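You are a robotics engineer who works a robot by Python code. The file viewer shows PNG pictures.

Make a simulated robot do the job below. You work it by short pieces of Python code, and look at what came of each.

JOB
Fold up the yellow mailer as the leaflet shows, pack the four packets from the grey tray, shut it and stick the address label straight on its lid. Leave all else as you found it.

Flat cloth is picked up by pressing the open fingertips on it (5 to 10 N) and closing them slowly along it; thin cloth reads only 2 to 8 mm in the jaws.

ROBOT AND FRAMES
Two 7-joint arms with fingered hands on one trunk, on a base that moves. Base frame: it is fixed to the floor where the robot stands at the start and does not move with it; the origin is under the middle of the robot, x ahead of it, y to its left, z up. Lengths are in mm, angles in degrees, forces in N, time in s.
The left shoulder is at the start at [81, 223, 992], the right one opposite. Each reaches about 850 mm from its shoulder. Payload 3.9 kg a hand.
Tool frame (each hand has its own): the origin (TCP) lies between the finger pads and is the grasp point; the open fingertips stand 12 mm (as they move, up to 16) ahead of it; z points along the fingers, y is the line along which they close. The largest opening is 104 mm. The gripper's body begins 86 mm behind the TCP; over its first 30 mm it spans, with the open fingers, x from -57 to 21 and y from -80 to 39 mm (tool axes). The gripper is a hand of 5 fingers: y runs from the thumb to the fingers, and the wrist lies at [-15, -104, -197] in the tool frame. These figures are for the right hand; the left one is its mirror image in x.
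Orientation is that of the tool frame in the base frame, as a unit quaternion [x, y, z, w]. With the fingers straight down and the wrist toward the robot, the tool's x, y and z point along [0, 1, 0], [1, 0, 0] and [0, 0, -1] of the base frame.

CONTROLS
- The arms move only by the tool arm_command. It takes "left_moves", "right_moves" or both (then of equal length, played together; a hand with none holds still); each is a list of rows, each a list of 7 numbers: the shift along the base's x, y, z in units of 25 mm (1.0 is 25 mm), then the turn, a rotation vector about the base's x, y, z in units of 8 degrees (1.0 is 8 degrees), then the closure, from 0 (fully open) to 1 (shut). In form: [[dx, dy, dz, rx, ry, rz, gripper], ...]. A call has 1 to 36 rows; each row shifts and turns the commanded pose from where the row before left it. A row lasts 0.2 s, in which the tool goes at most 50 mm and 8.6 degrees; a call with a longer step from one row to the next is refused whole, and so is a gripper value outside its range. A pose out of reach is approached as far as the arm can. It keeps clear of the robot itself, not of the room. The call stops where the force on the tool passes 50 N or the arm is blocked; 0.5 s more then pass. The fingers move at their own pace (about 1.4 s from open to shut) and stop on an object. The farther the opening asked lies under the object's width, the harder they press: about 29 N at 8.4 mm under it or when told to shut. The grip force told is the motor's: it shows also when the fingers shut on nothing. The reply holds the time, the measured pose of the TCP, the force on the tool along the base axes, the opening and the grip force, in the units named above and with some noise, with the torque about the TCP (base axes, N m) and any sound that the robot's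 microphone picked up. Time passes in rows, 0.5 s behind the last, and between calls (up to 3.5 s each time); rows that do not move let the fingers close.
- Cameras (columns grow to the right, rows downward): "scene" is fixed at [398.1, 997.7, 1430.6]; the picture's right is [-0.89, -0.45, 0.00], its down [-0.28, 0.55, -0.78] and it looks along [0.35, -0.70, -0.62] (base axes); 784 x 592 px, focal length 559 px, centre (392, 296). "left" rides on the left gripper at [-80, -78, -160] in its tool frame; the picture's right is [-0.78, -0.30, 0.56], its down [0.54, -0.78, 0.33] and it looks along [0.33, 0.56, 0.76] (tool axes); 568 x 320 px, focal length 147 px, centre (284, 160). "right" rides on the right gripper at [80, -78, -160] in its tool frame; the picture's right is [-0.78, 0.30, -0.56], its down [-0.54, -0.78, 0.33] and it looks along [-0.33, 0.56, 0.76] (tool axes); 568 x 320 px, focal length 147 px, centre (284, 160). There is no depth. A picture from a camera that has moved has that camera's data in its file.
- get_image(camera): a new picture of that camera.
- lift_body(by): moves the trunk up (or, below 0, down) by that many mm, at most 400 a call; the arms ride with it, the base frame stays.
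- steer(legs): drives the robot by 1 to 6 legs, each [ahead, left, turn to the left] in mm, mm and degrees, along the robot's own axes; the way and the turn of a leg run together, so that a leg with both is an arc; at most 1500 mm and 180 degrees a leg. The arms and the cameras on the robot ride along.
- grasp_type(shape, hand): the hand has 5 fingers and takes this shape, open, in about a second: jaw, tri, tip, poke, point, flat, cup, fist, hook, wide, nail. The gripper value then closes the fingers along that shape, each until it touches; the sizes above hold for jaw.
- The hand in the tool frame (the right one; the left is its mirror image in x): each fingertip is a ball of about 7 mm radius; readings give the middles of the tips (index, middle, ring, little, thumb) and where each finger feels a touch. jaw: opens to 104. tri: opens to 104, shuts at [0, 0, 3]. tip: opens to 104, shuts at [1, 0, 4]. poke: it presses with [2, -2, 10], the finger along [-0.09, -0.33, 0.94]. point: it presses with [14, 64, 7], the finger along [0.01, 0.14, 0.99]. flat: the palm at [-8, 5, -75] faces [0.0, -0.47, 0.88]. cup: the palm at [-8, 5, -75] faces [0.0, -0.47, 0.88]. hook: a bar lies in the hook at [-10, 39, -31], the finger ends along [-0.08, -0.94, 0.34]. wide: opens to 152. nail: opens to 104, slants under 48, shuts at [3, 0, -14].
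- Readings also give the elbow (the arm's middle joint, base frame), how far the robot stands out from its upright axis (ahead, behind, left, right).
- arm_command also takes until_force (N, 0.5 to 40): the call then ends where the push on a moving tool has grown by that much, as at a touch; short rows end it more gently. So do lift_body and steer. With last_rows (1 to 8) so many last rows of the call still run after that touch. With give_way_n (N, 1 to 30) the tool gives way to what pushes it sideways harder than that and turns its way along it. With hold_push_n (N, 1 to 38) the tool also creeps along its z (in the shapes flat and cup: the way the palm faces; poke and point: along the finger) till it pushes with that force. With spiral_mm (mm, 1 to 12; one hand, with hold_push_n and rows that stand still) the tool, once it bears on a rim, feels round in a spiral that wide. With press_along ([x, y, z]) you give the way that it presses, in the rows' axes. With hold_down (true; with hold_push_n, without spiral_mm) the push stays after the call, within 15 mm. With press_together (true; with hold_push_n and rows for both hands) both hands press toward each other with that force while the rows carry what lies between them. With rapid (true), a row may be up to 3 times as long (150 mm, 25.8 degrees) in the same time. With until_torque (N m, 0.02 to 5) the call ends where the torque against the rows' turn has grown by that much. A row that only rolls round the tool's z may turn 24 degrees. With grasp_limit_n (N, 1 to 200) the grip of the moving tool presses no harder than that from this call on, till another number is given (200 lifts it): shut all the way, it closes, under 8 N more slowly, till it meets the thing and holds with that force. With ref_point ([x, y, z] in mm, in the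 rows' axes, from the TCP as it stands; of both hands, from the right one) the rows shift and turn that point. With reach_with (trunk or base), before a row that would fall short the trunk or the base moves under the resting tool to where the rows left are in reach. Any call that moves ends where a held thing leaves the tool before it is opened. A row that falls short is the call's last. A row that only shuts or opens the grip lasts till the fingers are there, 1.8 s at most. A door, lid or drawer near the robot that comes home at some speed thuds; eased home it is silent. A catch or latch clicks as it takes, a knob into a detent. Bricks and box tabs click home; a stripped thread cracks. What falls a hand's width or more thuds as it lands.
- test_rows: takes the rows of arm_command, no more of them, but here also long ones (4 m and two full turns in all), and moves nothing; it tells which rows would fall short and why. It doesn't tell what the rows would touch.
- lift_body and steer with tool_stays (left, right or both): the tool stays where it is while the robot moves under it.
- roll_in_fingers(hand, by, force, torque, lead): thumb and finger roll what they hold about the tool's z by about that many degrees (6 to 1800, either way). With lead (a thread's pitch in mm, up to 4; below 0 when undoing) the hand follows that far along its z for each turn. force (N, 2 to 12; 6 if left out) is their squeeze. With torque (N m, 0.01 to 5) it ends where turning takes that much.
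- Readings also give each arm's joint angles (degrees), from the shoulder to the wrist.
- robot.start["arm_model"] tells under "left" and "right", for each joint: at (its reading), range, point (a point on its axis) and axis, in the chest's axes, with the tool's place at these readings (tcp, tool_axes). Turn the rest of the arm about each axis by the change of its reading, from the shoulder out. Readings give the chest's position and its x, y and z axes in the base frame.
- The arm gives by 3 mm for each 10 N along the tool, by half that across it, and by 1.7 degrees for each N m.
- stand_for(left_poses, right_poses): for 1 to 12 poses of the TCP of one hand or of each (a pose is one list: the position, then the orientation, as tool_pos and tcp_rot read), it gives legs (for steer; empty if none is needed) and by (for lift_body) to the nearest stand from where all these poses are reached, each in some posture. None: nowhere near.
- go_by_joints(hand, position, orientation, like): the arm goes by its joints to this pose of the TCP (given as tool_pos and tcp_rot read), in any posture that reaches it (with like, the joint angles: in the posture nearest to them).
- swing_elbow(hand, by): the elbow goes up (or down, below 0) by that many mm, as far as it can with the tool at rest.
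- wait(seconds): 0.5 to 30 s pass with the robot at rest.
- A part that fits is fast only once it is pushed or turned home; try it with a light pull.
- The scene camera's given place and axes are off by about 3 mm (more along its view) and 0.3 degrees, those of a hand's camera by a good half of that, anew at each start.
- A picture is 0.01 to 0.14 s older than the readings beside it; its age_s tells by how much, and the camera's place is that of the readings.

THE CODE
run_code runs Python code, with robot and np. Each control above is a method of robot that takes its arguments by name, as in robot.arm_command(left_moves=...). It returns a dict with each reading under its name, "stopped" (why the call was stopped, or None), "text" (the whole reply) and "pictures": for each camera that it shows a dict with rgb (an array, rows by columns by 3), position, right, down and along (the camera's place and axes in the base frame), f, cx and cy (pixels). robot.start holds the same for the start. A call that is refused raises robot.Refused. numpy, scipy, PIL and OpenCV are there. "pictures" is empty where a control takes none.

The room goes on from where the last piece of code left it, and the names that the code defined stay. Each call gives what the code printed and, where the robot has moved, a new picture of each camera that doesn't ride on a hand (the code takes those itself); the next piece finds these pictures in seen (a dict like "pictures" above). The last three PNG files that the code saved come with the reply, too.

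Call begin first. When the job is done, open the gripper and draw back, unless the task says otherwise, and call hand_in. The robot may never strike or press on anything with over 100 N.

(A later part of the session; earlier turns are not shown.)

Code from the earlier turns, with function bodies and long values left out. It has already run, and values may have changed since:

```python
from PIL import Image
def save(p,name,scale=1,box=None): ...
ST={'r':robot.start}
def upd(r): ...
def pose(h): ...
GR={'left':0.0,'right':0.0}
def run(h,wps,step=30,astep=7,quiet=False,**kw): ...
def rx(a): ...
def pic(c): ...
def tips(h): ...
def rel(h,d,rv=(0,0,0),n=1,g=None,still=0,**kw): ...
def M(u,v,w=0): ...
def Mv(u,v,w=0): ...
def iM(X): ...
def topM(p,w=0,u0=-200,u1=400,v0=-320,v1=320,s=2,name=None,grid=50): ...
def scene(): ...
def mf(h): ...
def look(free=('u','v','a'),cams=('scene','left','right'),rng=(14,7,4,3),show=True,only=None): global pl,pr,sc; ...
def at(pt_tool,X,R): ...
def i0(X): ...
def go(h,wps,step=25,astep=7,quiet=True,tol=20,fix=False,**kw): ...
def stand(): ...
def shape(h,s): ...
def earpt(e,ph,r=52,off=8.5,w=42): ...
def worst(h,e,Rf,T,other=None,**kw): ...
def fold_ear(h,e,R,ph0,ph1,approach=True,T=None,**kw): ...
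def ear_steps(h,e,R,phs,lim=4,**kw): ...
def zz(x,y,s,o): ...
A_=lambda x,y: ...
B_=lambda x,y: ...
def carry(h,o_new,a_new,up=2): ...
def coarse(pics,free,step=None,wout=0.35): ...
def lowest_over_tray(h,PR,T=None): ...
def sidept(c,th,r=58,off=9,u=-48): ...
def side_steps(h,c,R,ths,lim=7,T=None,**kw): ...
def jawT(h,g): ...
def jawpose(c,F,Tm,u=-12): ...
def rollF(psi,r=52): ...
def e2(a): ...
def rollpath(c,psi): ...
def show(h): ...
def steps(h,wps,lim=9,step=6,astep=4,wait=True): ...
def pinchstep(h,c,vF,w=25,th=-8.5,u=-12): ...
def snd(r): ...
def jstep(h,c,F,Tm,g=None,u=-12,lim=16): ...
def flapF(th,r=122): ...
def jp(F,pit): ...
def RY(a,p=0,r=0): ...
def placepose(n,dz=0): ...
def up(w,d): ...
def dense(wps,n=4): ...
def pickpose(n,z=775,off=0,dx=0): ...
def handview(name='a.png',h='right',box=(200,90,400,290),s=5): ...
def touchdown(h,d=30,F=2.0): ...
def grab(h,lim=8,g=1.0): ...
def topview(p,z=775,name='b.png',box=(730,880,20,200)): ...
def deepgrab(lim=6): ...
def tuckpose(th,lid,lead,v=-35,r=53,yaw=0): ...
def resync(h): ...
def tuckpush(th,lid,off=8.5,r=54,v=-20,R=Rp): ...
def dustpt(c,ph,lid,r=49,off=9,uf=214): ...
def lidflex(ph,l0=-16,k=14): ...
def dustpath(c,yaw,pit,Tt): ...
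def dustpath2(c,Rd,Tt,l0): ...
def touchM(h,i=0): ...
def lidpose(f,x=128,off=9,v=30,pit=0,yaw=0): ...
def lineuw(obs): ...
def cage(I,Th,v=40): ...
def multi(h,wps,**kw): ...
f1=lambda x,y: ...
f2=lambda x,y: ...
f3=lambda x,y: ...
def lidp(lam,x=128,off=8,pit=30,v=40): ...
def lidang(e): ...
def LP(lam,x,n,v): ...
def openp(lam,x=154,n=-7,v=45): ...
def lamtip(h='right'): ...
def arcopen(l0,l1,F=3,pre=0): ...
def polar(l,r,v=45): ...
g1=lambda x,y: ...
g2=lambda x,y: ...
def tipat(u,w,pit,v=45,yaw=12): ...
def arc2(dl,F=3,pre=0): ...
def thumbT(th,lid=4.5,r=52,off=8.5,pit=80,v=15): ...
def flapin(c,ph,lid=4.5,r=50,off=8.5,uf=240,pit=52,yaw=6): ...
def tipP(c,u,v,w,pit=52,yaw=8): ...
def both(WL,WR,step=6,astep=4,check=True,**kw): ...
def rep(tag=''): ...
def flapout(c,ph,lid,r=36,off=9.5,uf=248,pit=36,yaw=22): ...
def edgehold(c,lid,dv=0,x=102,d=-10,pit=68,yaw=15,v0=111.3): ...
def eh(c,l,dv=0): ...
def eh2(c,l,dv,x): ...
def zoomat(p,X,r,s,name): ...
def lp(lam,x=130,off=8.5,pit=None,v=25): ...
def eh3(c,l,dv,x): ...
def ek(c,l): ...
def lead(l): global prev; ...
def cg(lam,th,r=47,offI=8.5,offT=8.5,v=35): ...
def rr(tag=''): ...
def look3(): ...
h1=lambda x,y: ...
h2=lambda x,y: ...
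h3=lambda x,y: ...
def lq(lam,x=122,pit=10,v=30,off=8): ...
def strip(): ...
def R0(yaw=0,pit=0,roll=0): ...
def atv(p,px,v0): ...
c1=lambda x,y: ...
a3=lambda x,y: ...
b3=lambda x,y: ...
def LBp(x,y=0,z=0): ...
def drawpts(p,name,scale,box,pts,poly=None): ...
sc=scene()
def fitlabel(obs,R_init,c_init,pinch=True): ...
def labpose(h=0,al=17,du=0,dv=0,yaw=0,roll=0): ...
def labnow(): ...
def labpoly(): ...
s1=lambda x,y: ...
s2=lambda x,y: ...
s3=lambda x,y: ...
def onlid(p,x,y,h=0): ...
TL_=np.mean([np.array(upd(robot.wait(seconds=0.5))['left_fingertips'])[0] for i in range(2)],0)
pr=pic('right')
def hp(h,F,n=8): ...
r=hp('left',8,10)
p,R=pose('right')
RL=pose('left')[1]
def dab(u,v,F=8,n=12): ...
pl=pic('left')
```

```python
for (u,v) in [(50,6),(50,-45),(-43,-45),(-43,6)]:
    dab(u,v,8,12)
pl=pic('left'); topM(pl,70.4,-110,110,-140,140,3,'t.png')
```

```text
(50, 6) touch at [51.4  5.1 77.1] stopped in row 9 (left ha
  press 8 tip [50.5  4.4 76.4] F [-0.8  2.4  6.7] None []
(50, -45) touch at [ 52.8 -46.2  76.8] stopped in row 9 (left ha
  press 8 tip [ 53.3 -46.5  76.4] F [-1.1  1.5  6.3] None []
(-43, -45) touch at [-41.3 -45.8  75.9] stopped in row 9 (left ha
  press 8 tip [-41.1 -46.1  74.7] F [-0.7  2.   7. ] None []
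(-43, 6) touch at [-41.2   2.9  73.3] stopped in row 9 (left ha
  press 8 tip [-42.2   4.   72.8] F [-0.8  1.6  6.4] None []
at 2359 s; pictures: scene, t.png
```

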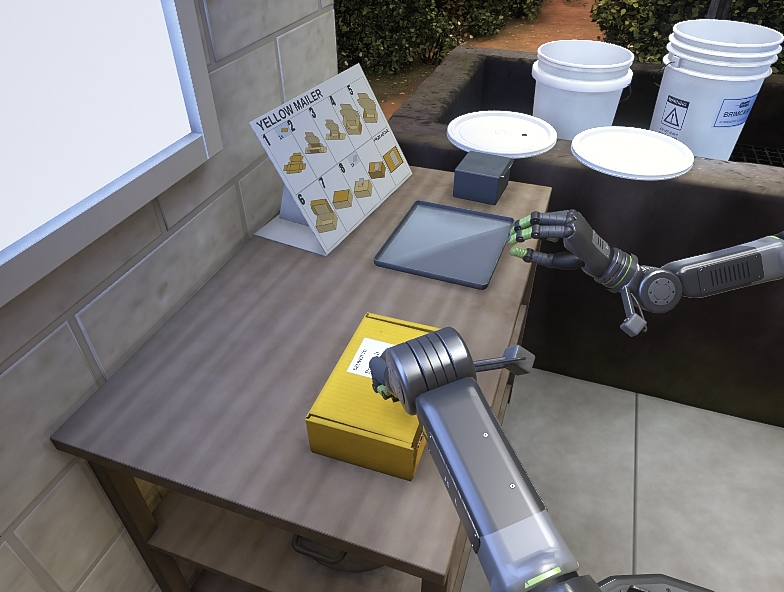

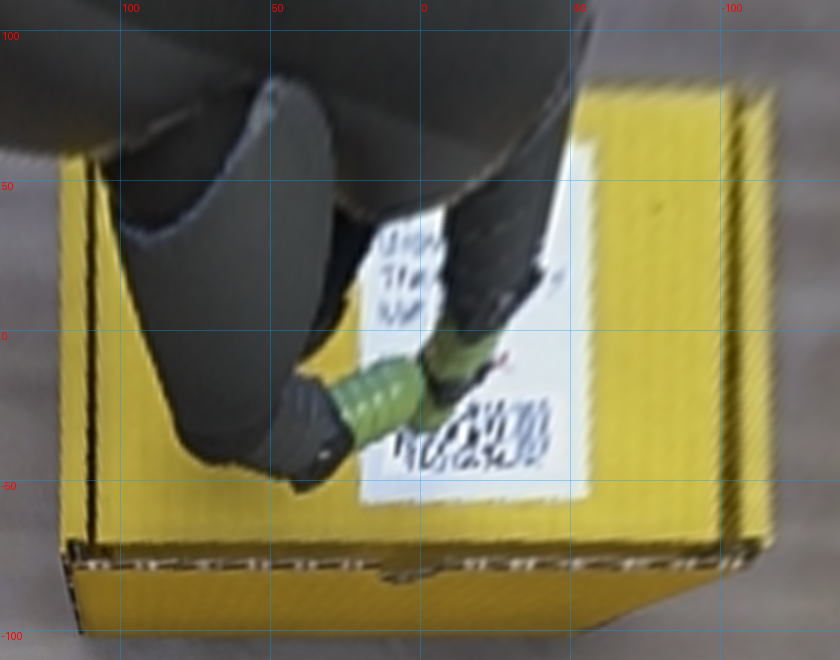

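```python
for (u,v,F) in [(-45,-19.5,8),(-20,-19.5,9),(-20,-45,9),(3,-46,10),(27,-45,10),(27,-19.5,10),(27,6,10),(3,7,10),(-20,6,9)]:
    dab(u,v,F,12)
dab(1,-19.5,12,18)
pl=pic('left'); topM(pl,70.4,-110,110,-140,140,3,'t.png')
```

```text
(-45, -19.5) touch at [-46.2 -20.7  75.1] stopped in row 9 (left ha
  press 8 tip [-45.3 -20.9  74.1] F [-1.5  1.9  6.6] None []
(-20, -19.5) touch at [-19.6 -19.   74.1] stopped in row 9 (left ha
  press 9 tip [-21.2 -19.1  74. ] F [-1.6  2.4  7.2] None []
(-20, -45) touch at [-20.  -46.6  76.1] stopped in row 9 (left ha
  press 9 tip [-20.  -46.5  75. ] F [-0.7  1.8  7.1] None []
(3, -46) touch at [  4.1 -42.6  75.8] stopped in row 9 (left ha
  press 10 tip [  3.6 -44.9  76.3] F [-1.2  2.9  8.3] None []
(27, -45) touch at [ 26.3 -42.9  77. ] stopped in row 9 (left ha
  press 10 tip [ 26.1 -44.4  74.9] F [-1.1  3.   8.1] None []
(27, -19.5) touch at [ 26.5 -17.2  76.5] stopped in row 9 (left ha
  press 10 tip [ 27.7 -20.5  75.2] F [-1.4  2.5  8.4] None []
(27, 6) touch at [26.9  5.1 75.7] stopped in row 9 (left ha
  press 10 tip [27.   4.8 74.6] F [-1.4  2.5  7.7] None []
(3, 7) touch at [ 4.2  8.1 74.4] stopped in row 9 (left ha
  press 10 tip [ 1.9  7.9 73.4] F [-1.2  1.9  8. ] None []
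(-20, 6) touch at [-21.5   5.9  75.8] stopped in row 9 (left ha
  press 9 tip [-20.8   7.8  73.6] F [-0.7  1.1  7.7] None []
(1, -19.5) touch at [  2.7 -20.4  76.2] stopped in row 9 (left ha
  press 12 tip [  1.7 -21.9  75.9] F [-1.2  3.3 10.3] None []
at 2445 s; pictures: scene, t.png
```

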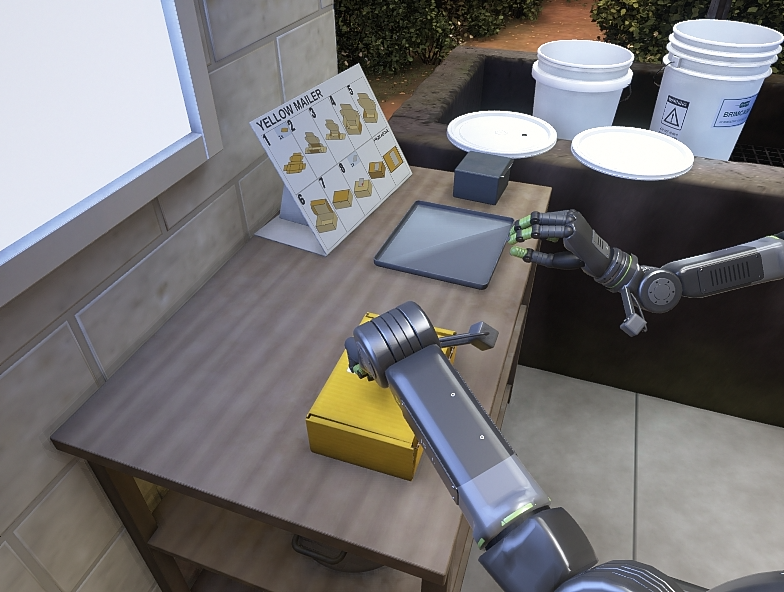

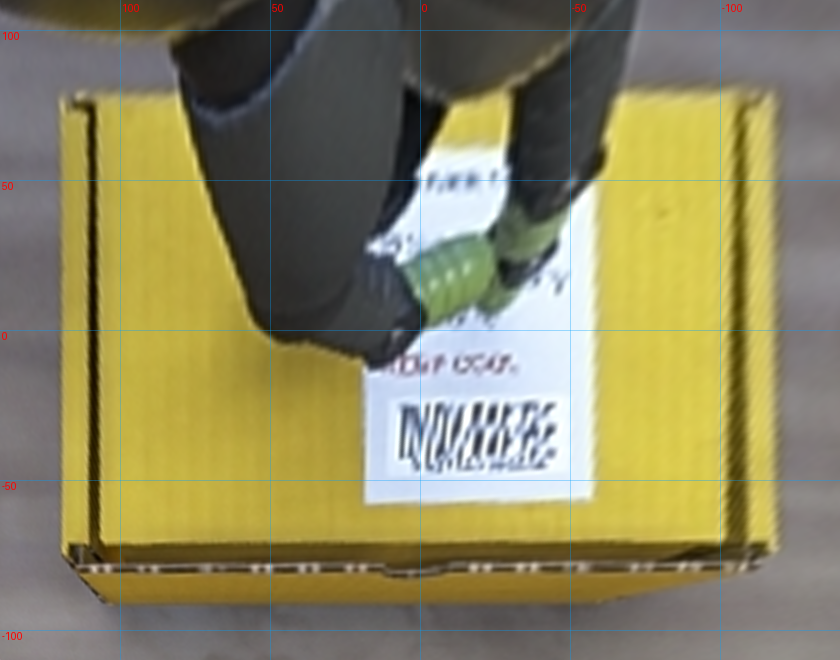

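```python
VIEW=at(TL_,M(60,-20,110),RL)
go('left',[VIEW],step=15,fix=True); upd(robot.wait(seconds=0.6))
pA=pic('left'); A=topM(pA,70.4,-110,110,-140,140,4,None)
go('left',[at(TL_,M(3,-19.5,92),RL)],step=15,fix=True)
r=run('left',[(pose('left')[0]+[0,0,-22],None)],step=2.5,until_force=1.5,quiet=True)
hp('left',2,5)
for k in range(2):
    r=rel('left',Mv(0,-3),n=5,still=2,hold_push_n=2,press_along=[0,0,-1]); print(iM(tips('left'))[0].round(1),mf('left').round(1),r['stopped'])
rel('left',[0,0,8],n=4); rel('left',[0,0,14],n=2)
go('left',[VIEW],step=15,fix=True); upd(robot.wait(seconds=0.6))
pB=pic('left'); B=topM(pB,70.4,-110,110,-140,140,4,None)
A.save('a.png');B.save('b.png')
```

```text
press 2 tip [  2.6 -19.6  77.1] F [0.2 0.2 1.4] None []
[  1.9 -21.6  75.6] [-0.3  1.2  2.6] None
[  3.5 -26.7  76.6] [-0.   0.6  1.3] None
at 2463 s; pictures: scene, a.png, b.png
```

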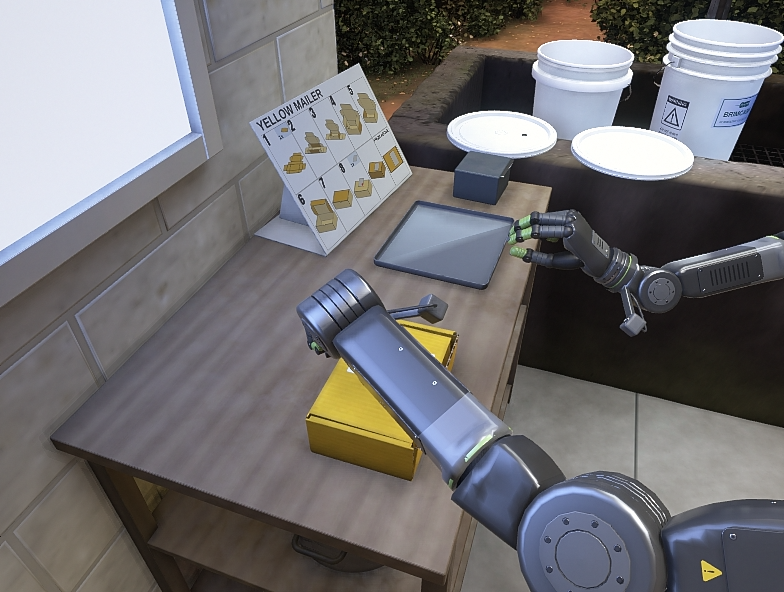

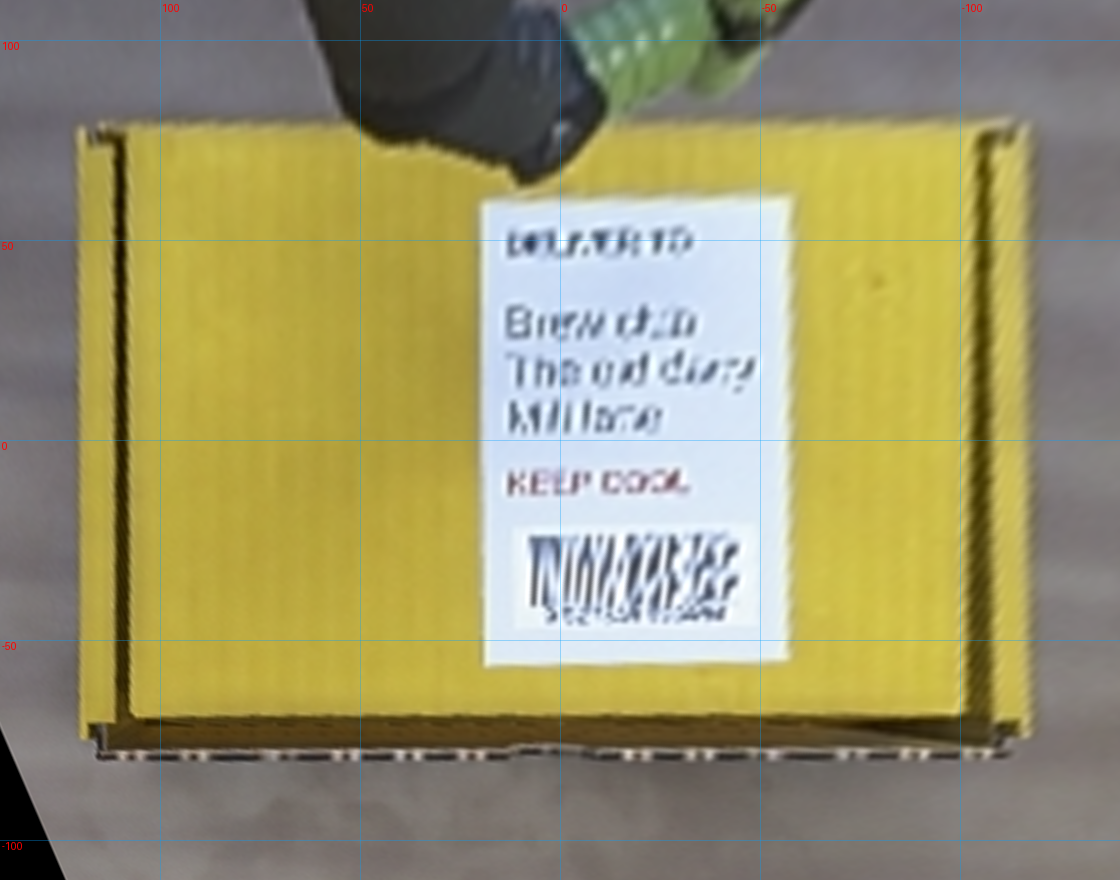

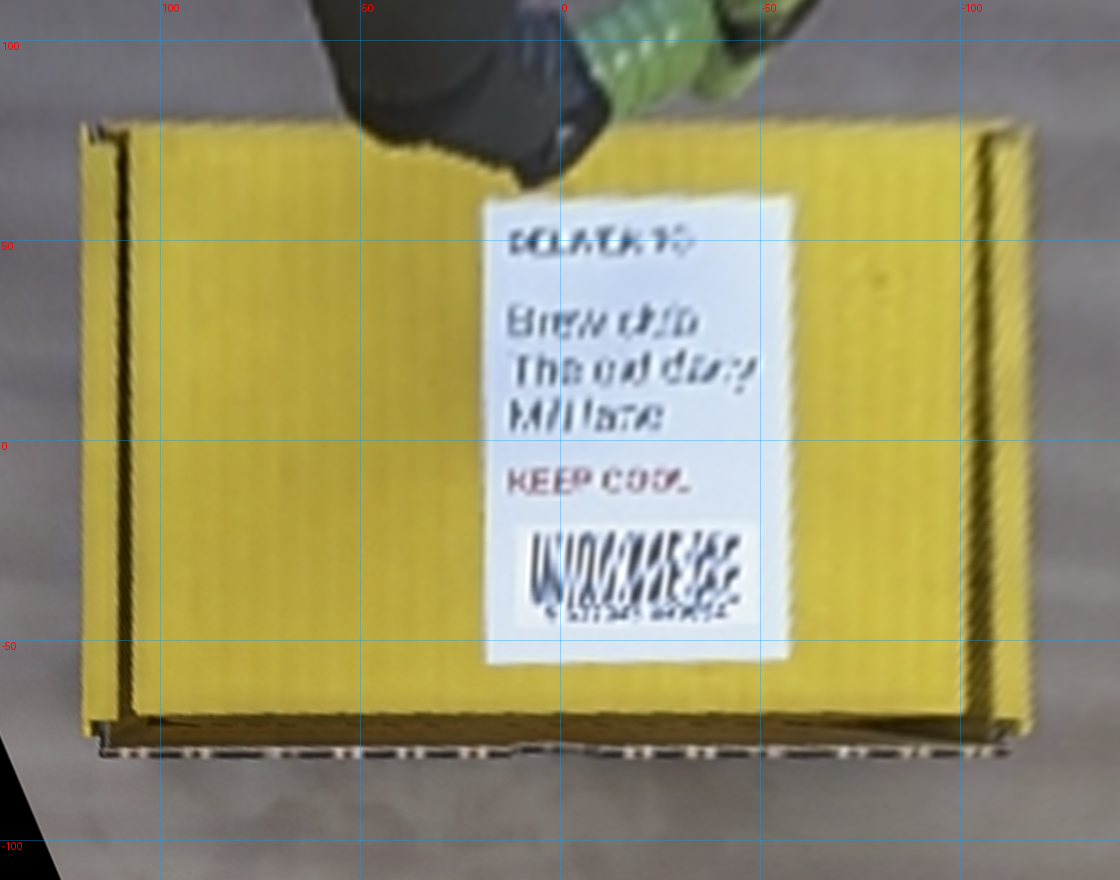

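```python
p,R=pose('left')
go('left',[(p+[0,0,70],R),(p+Mv(-200,120)+np.array([0,0,90]),R)],step=25)
upd(robot.wait(seconds=5))
look(None,show=False)
save(sc,'s.png',5,(280,290,480,500)); save(sc,'s2.png',5,(240,50,580,300)); save(pl,'l.png',2)
print(i0(pose('left')[0]),i0(pose('right')[0]))
```

```text
[-180.9  209.   199.3] [-152.1 -176.9  182.9]
at 2471 s; pictures: scene, s.png, s2.png, l.png
```

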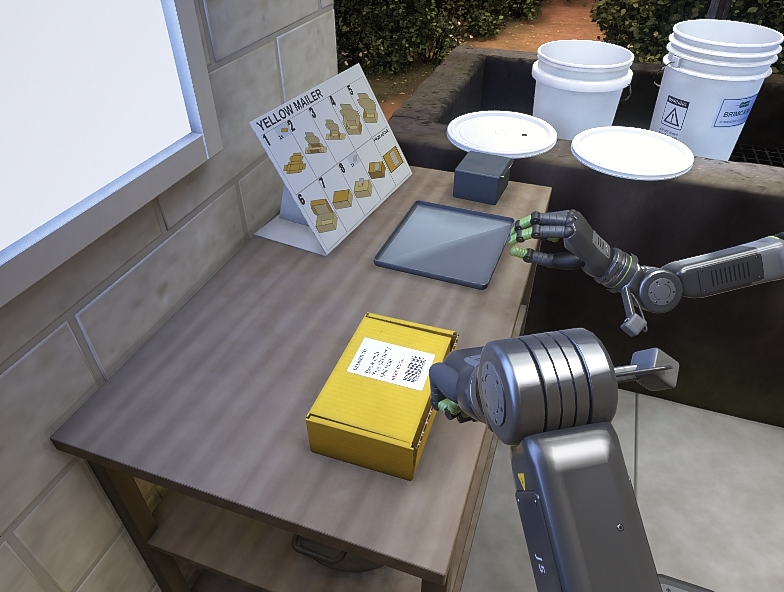

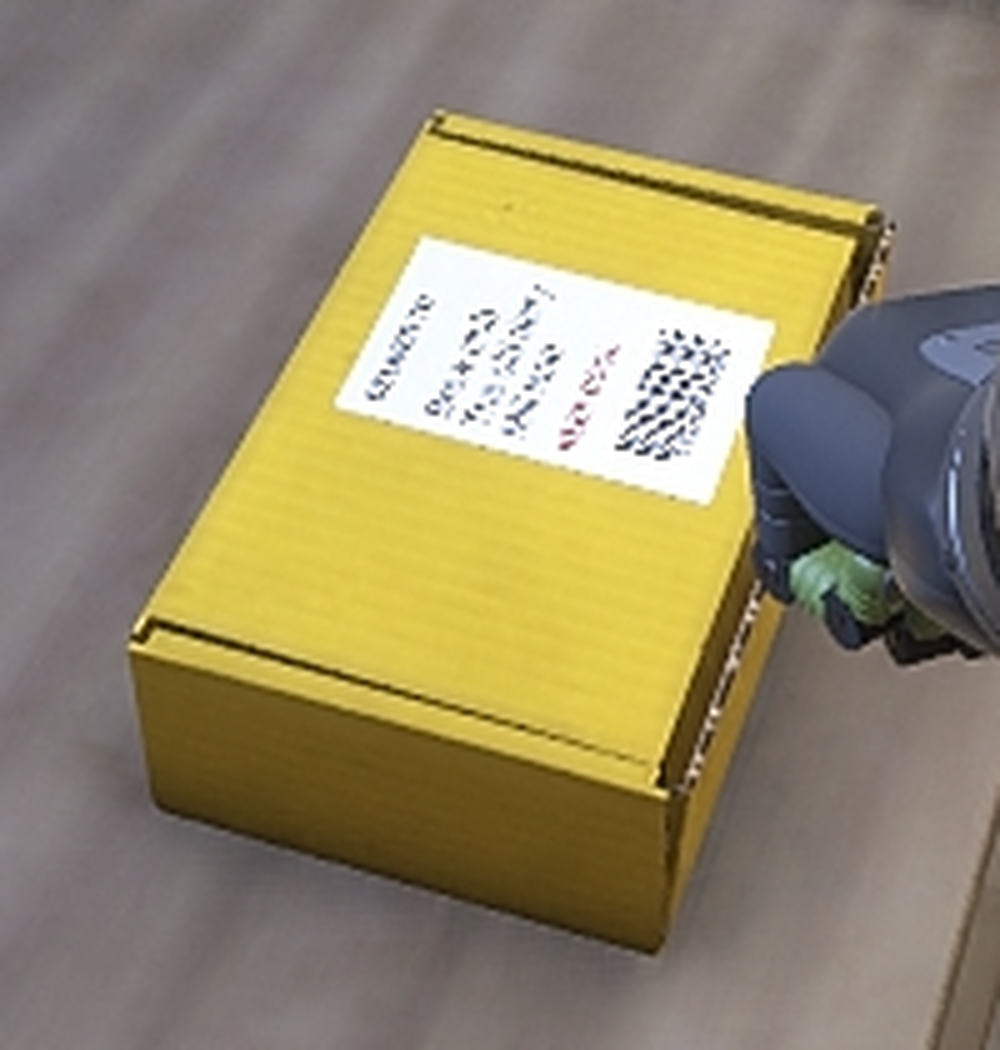

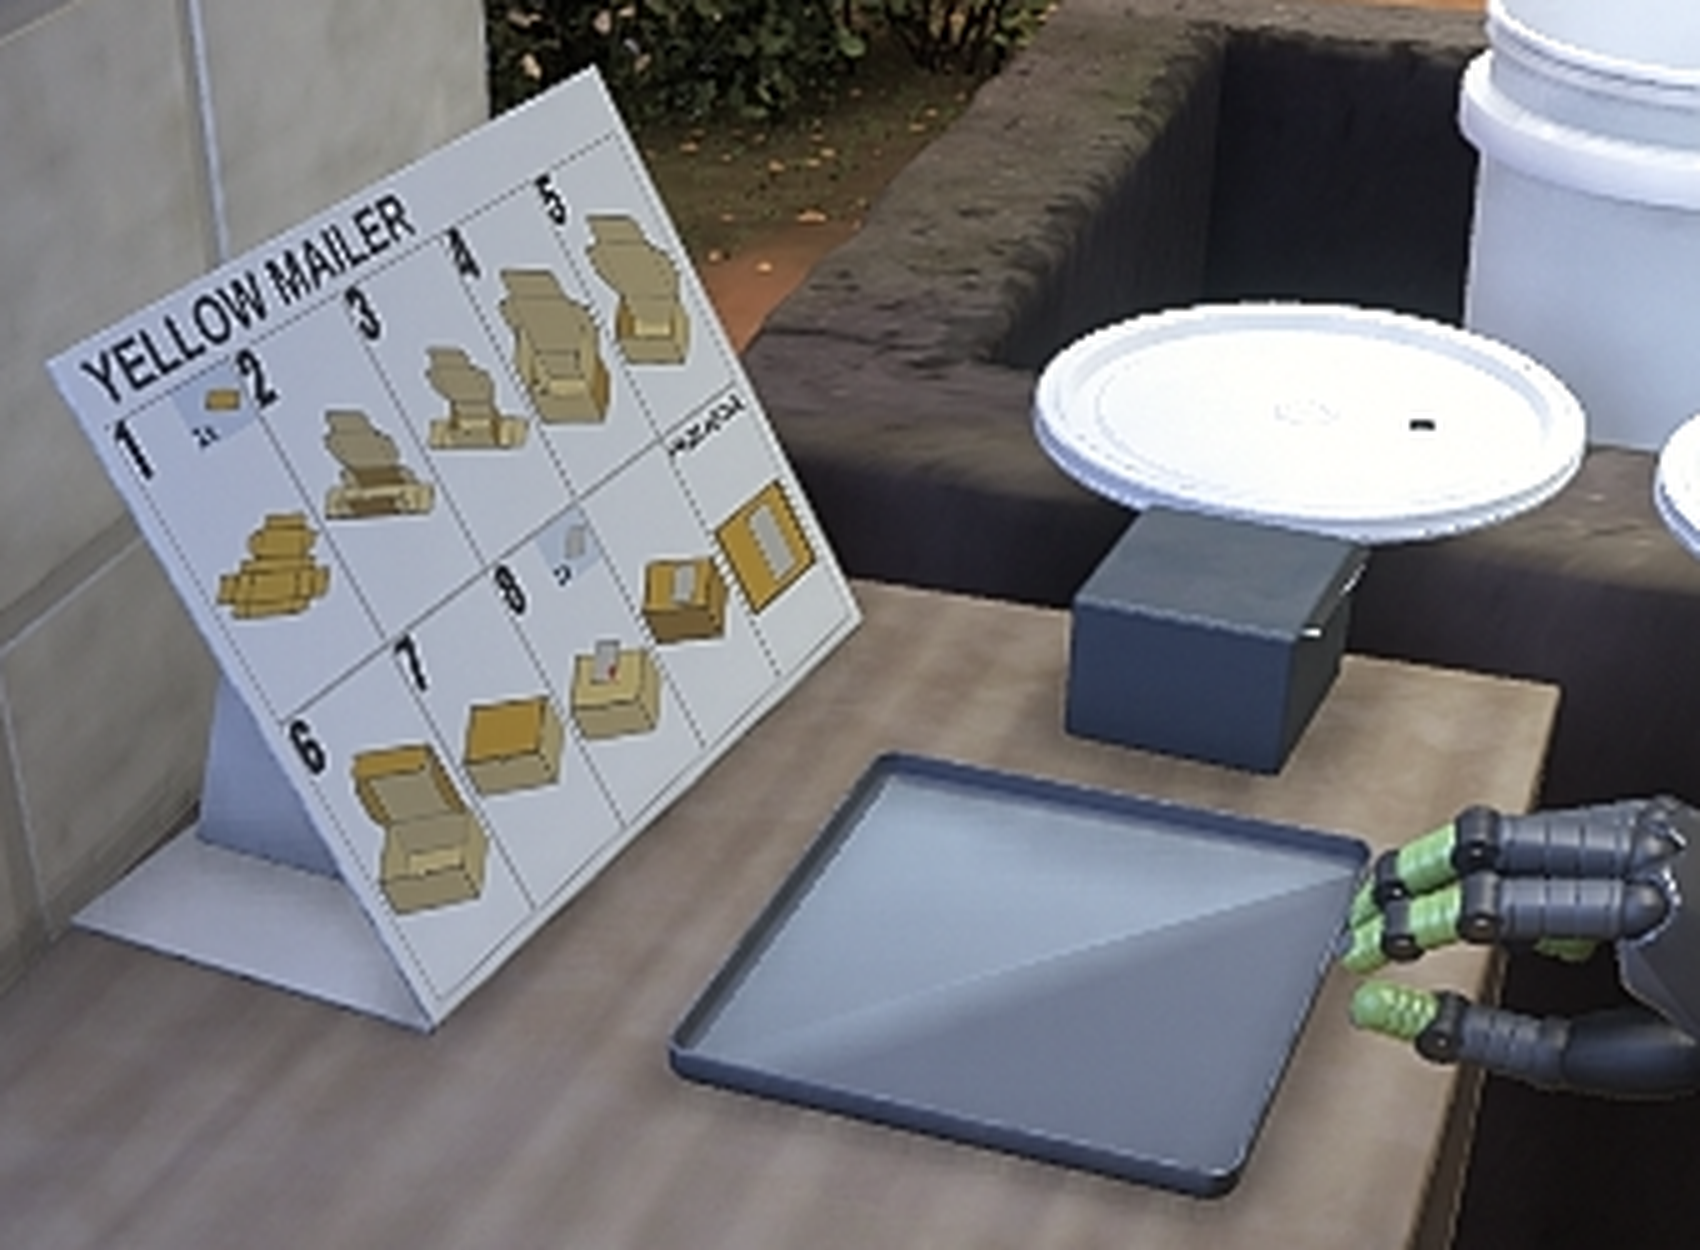

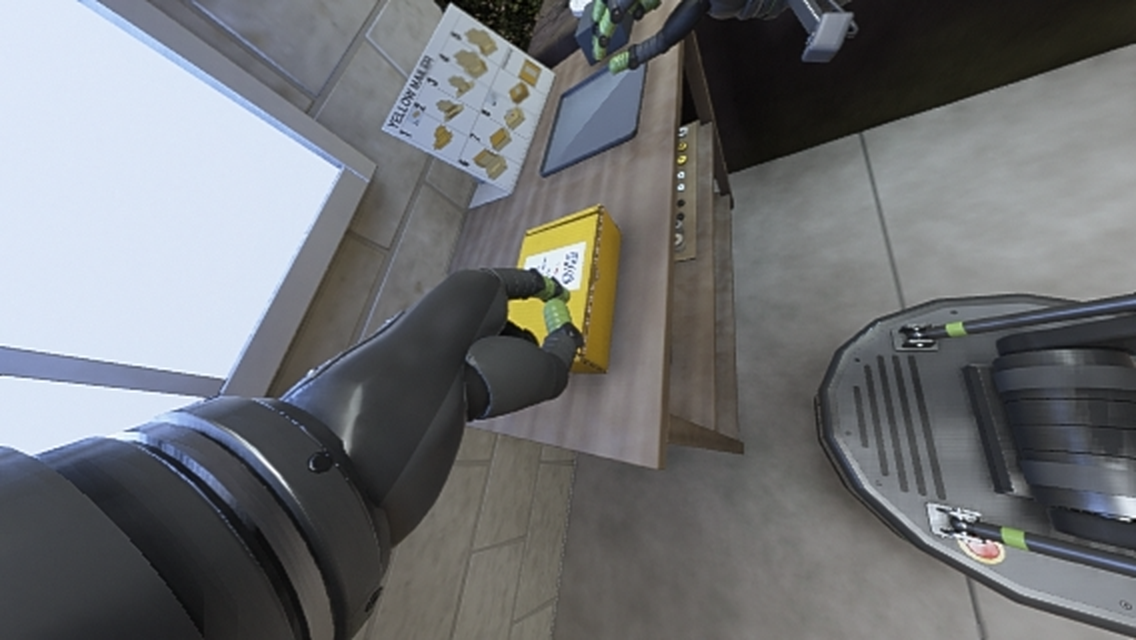

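```python
shape('left','jaw'); shape('right','jaw')
r=upd(robot.steer(legs=[[-150,0,0]])); print(r['stopped'],stand())
upd(robot.wait(seconds=30))
sc=scene()
s0=robot.start['pictures']['scene']['rgb']
Image.fromarray(s0).resize((1176,888),Image.BICUBIC).save('a.png')
Image.fromarray(((s0.astype(float)+sc['rgb'])/2).astype('uint8')).resize((1176,888),Image.BICUBIC).save('b.png')
save(sc,'s.png',5,(280,290,480,500))
print(ST['r']['left_gripper_width'],ST['r']['right_gripper_width'],i0(pose('left')[0]),i0(pose('right')[0]))
```

```text
None (array([-753.9,  130.4]), 6.5, [-297.0, 94.0])
96.1 97.7 [-327.4  210.2  198.5] [-299.1 -175.8  183.6]
at 2506 s; pictures: scene, a.png, b.png, s.png
```

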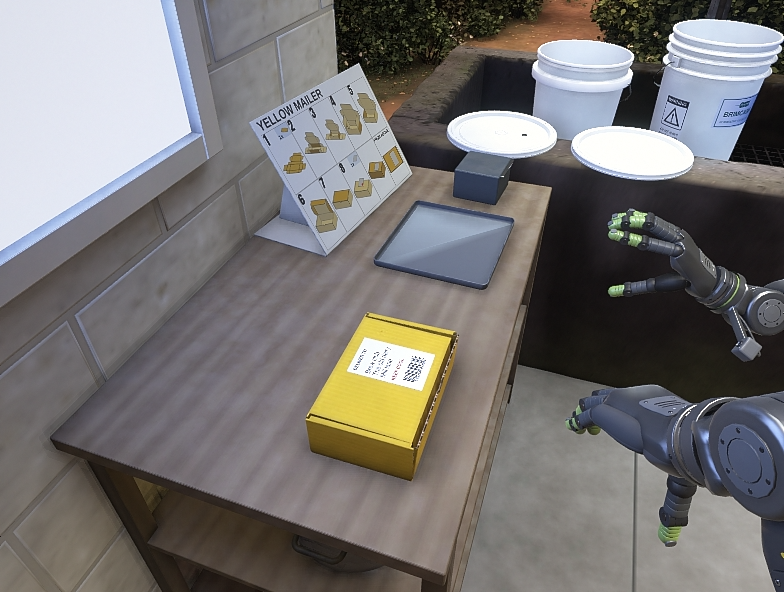

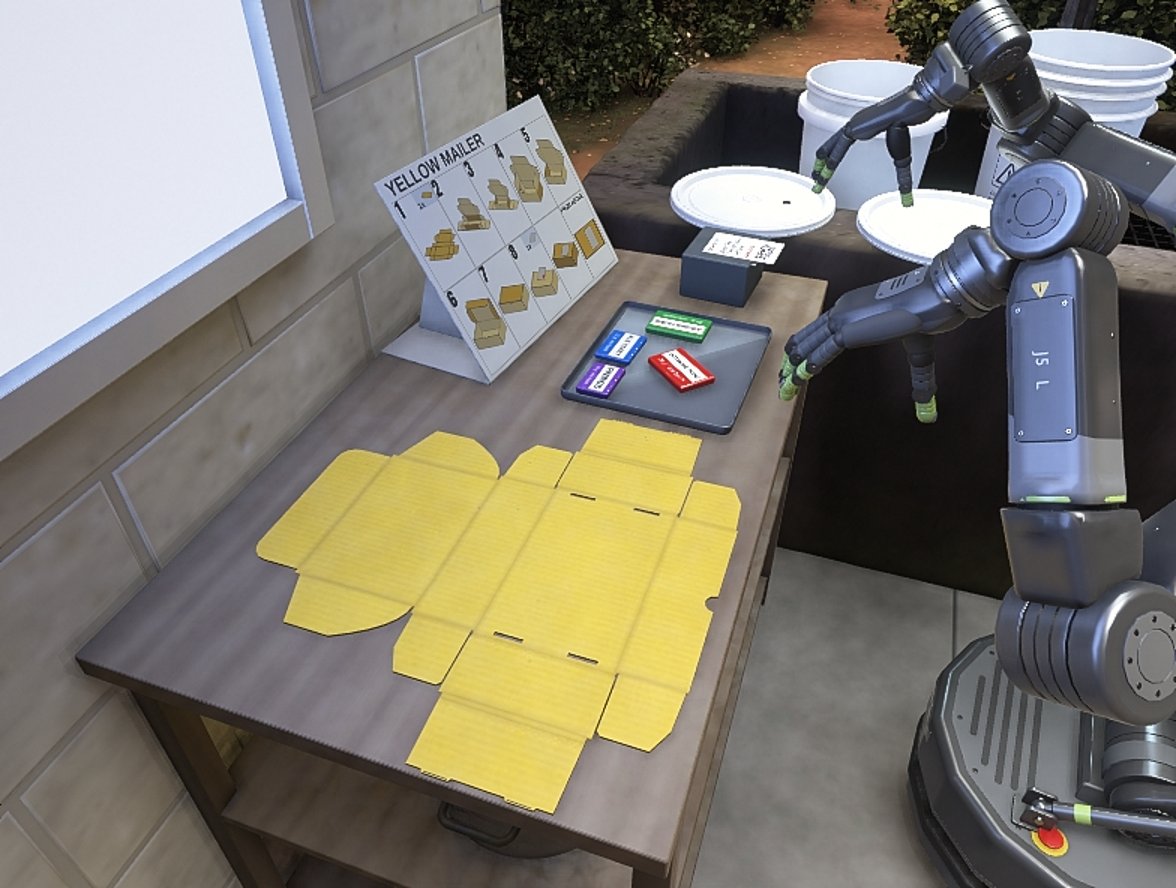

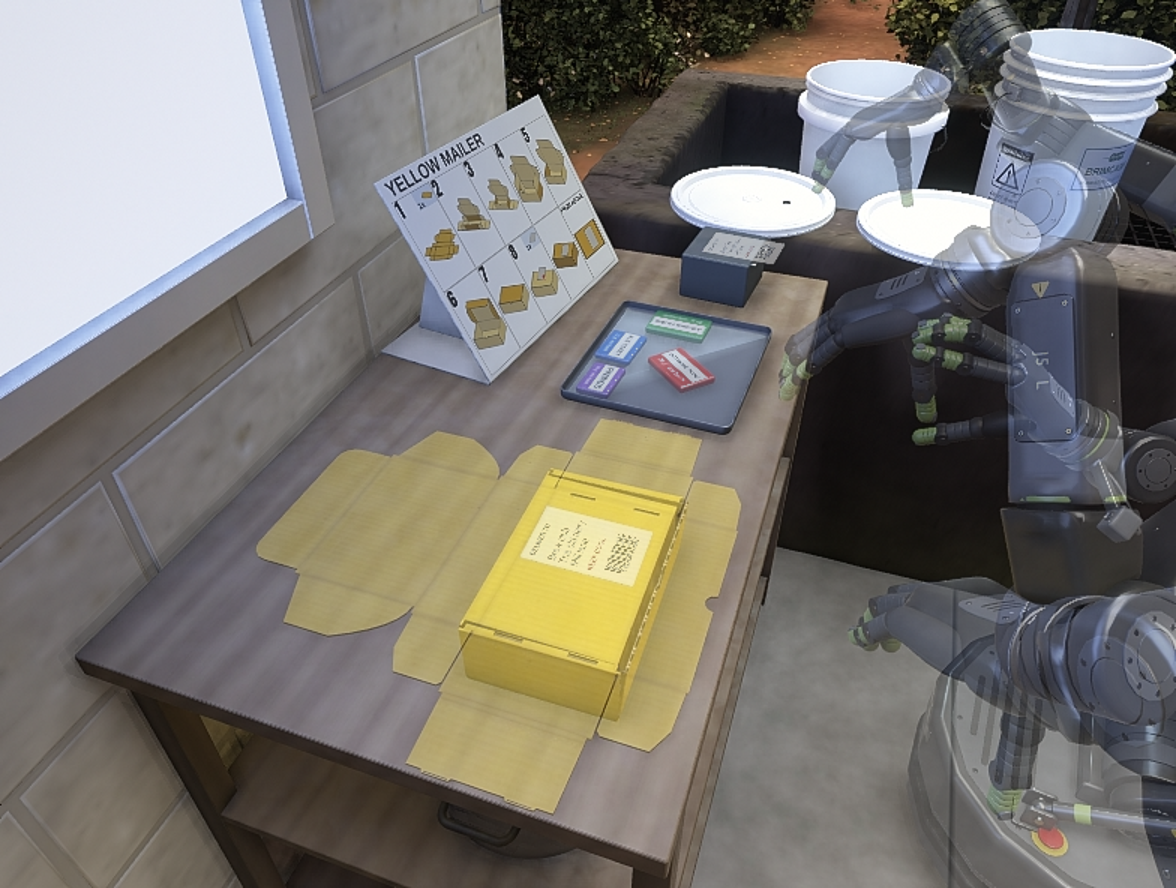

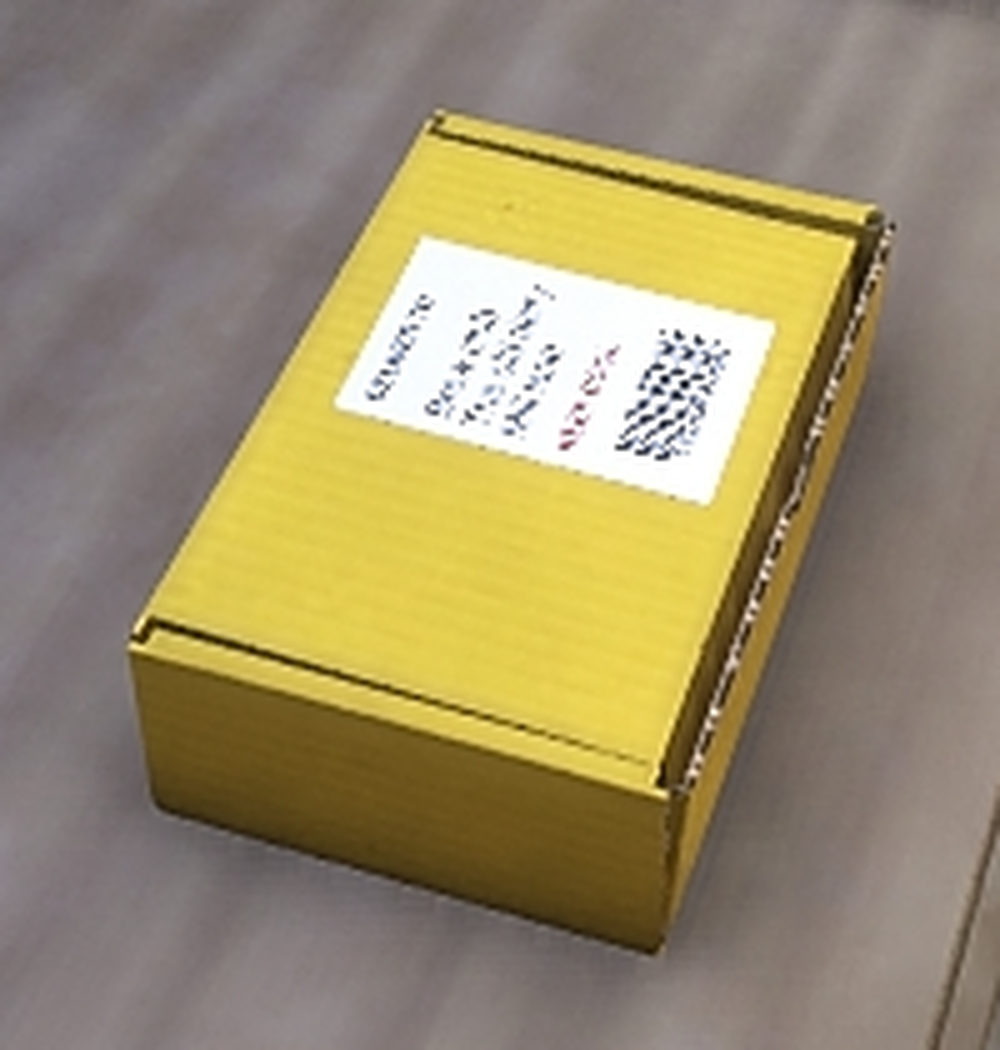

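Request:
hand_in()

```text
Handed in.
```

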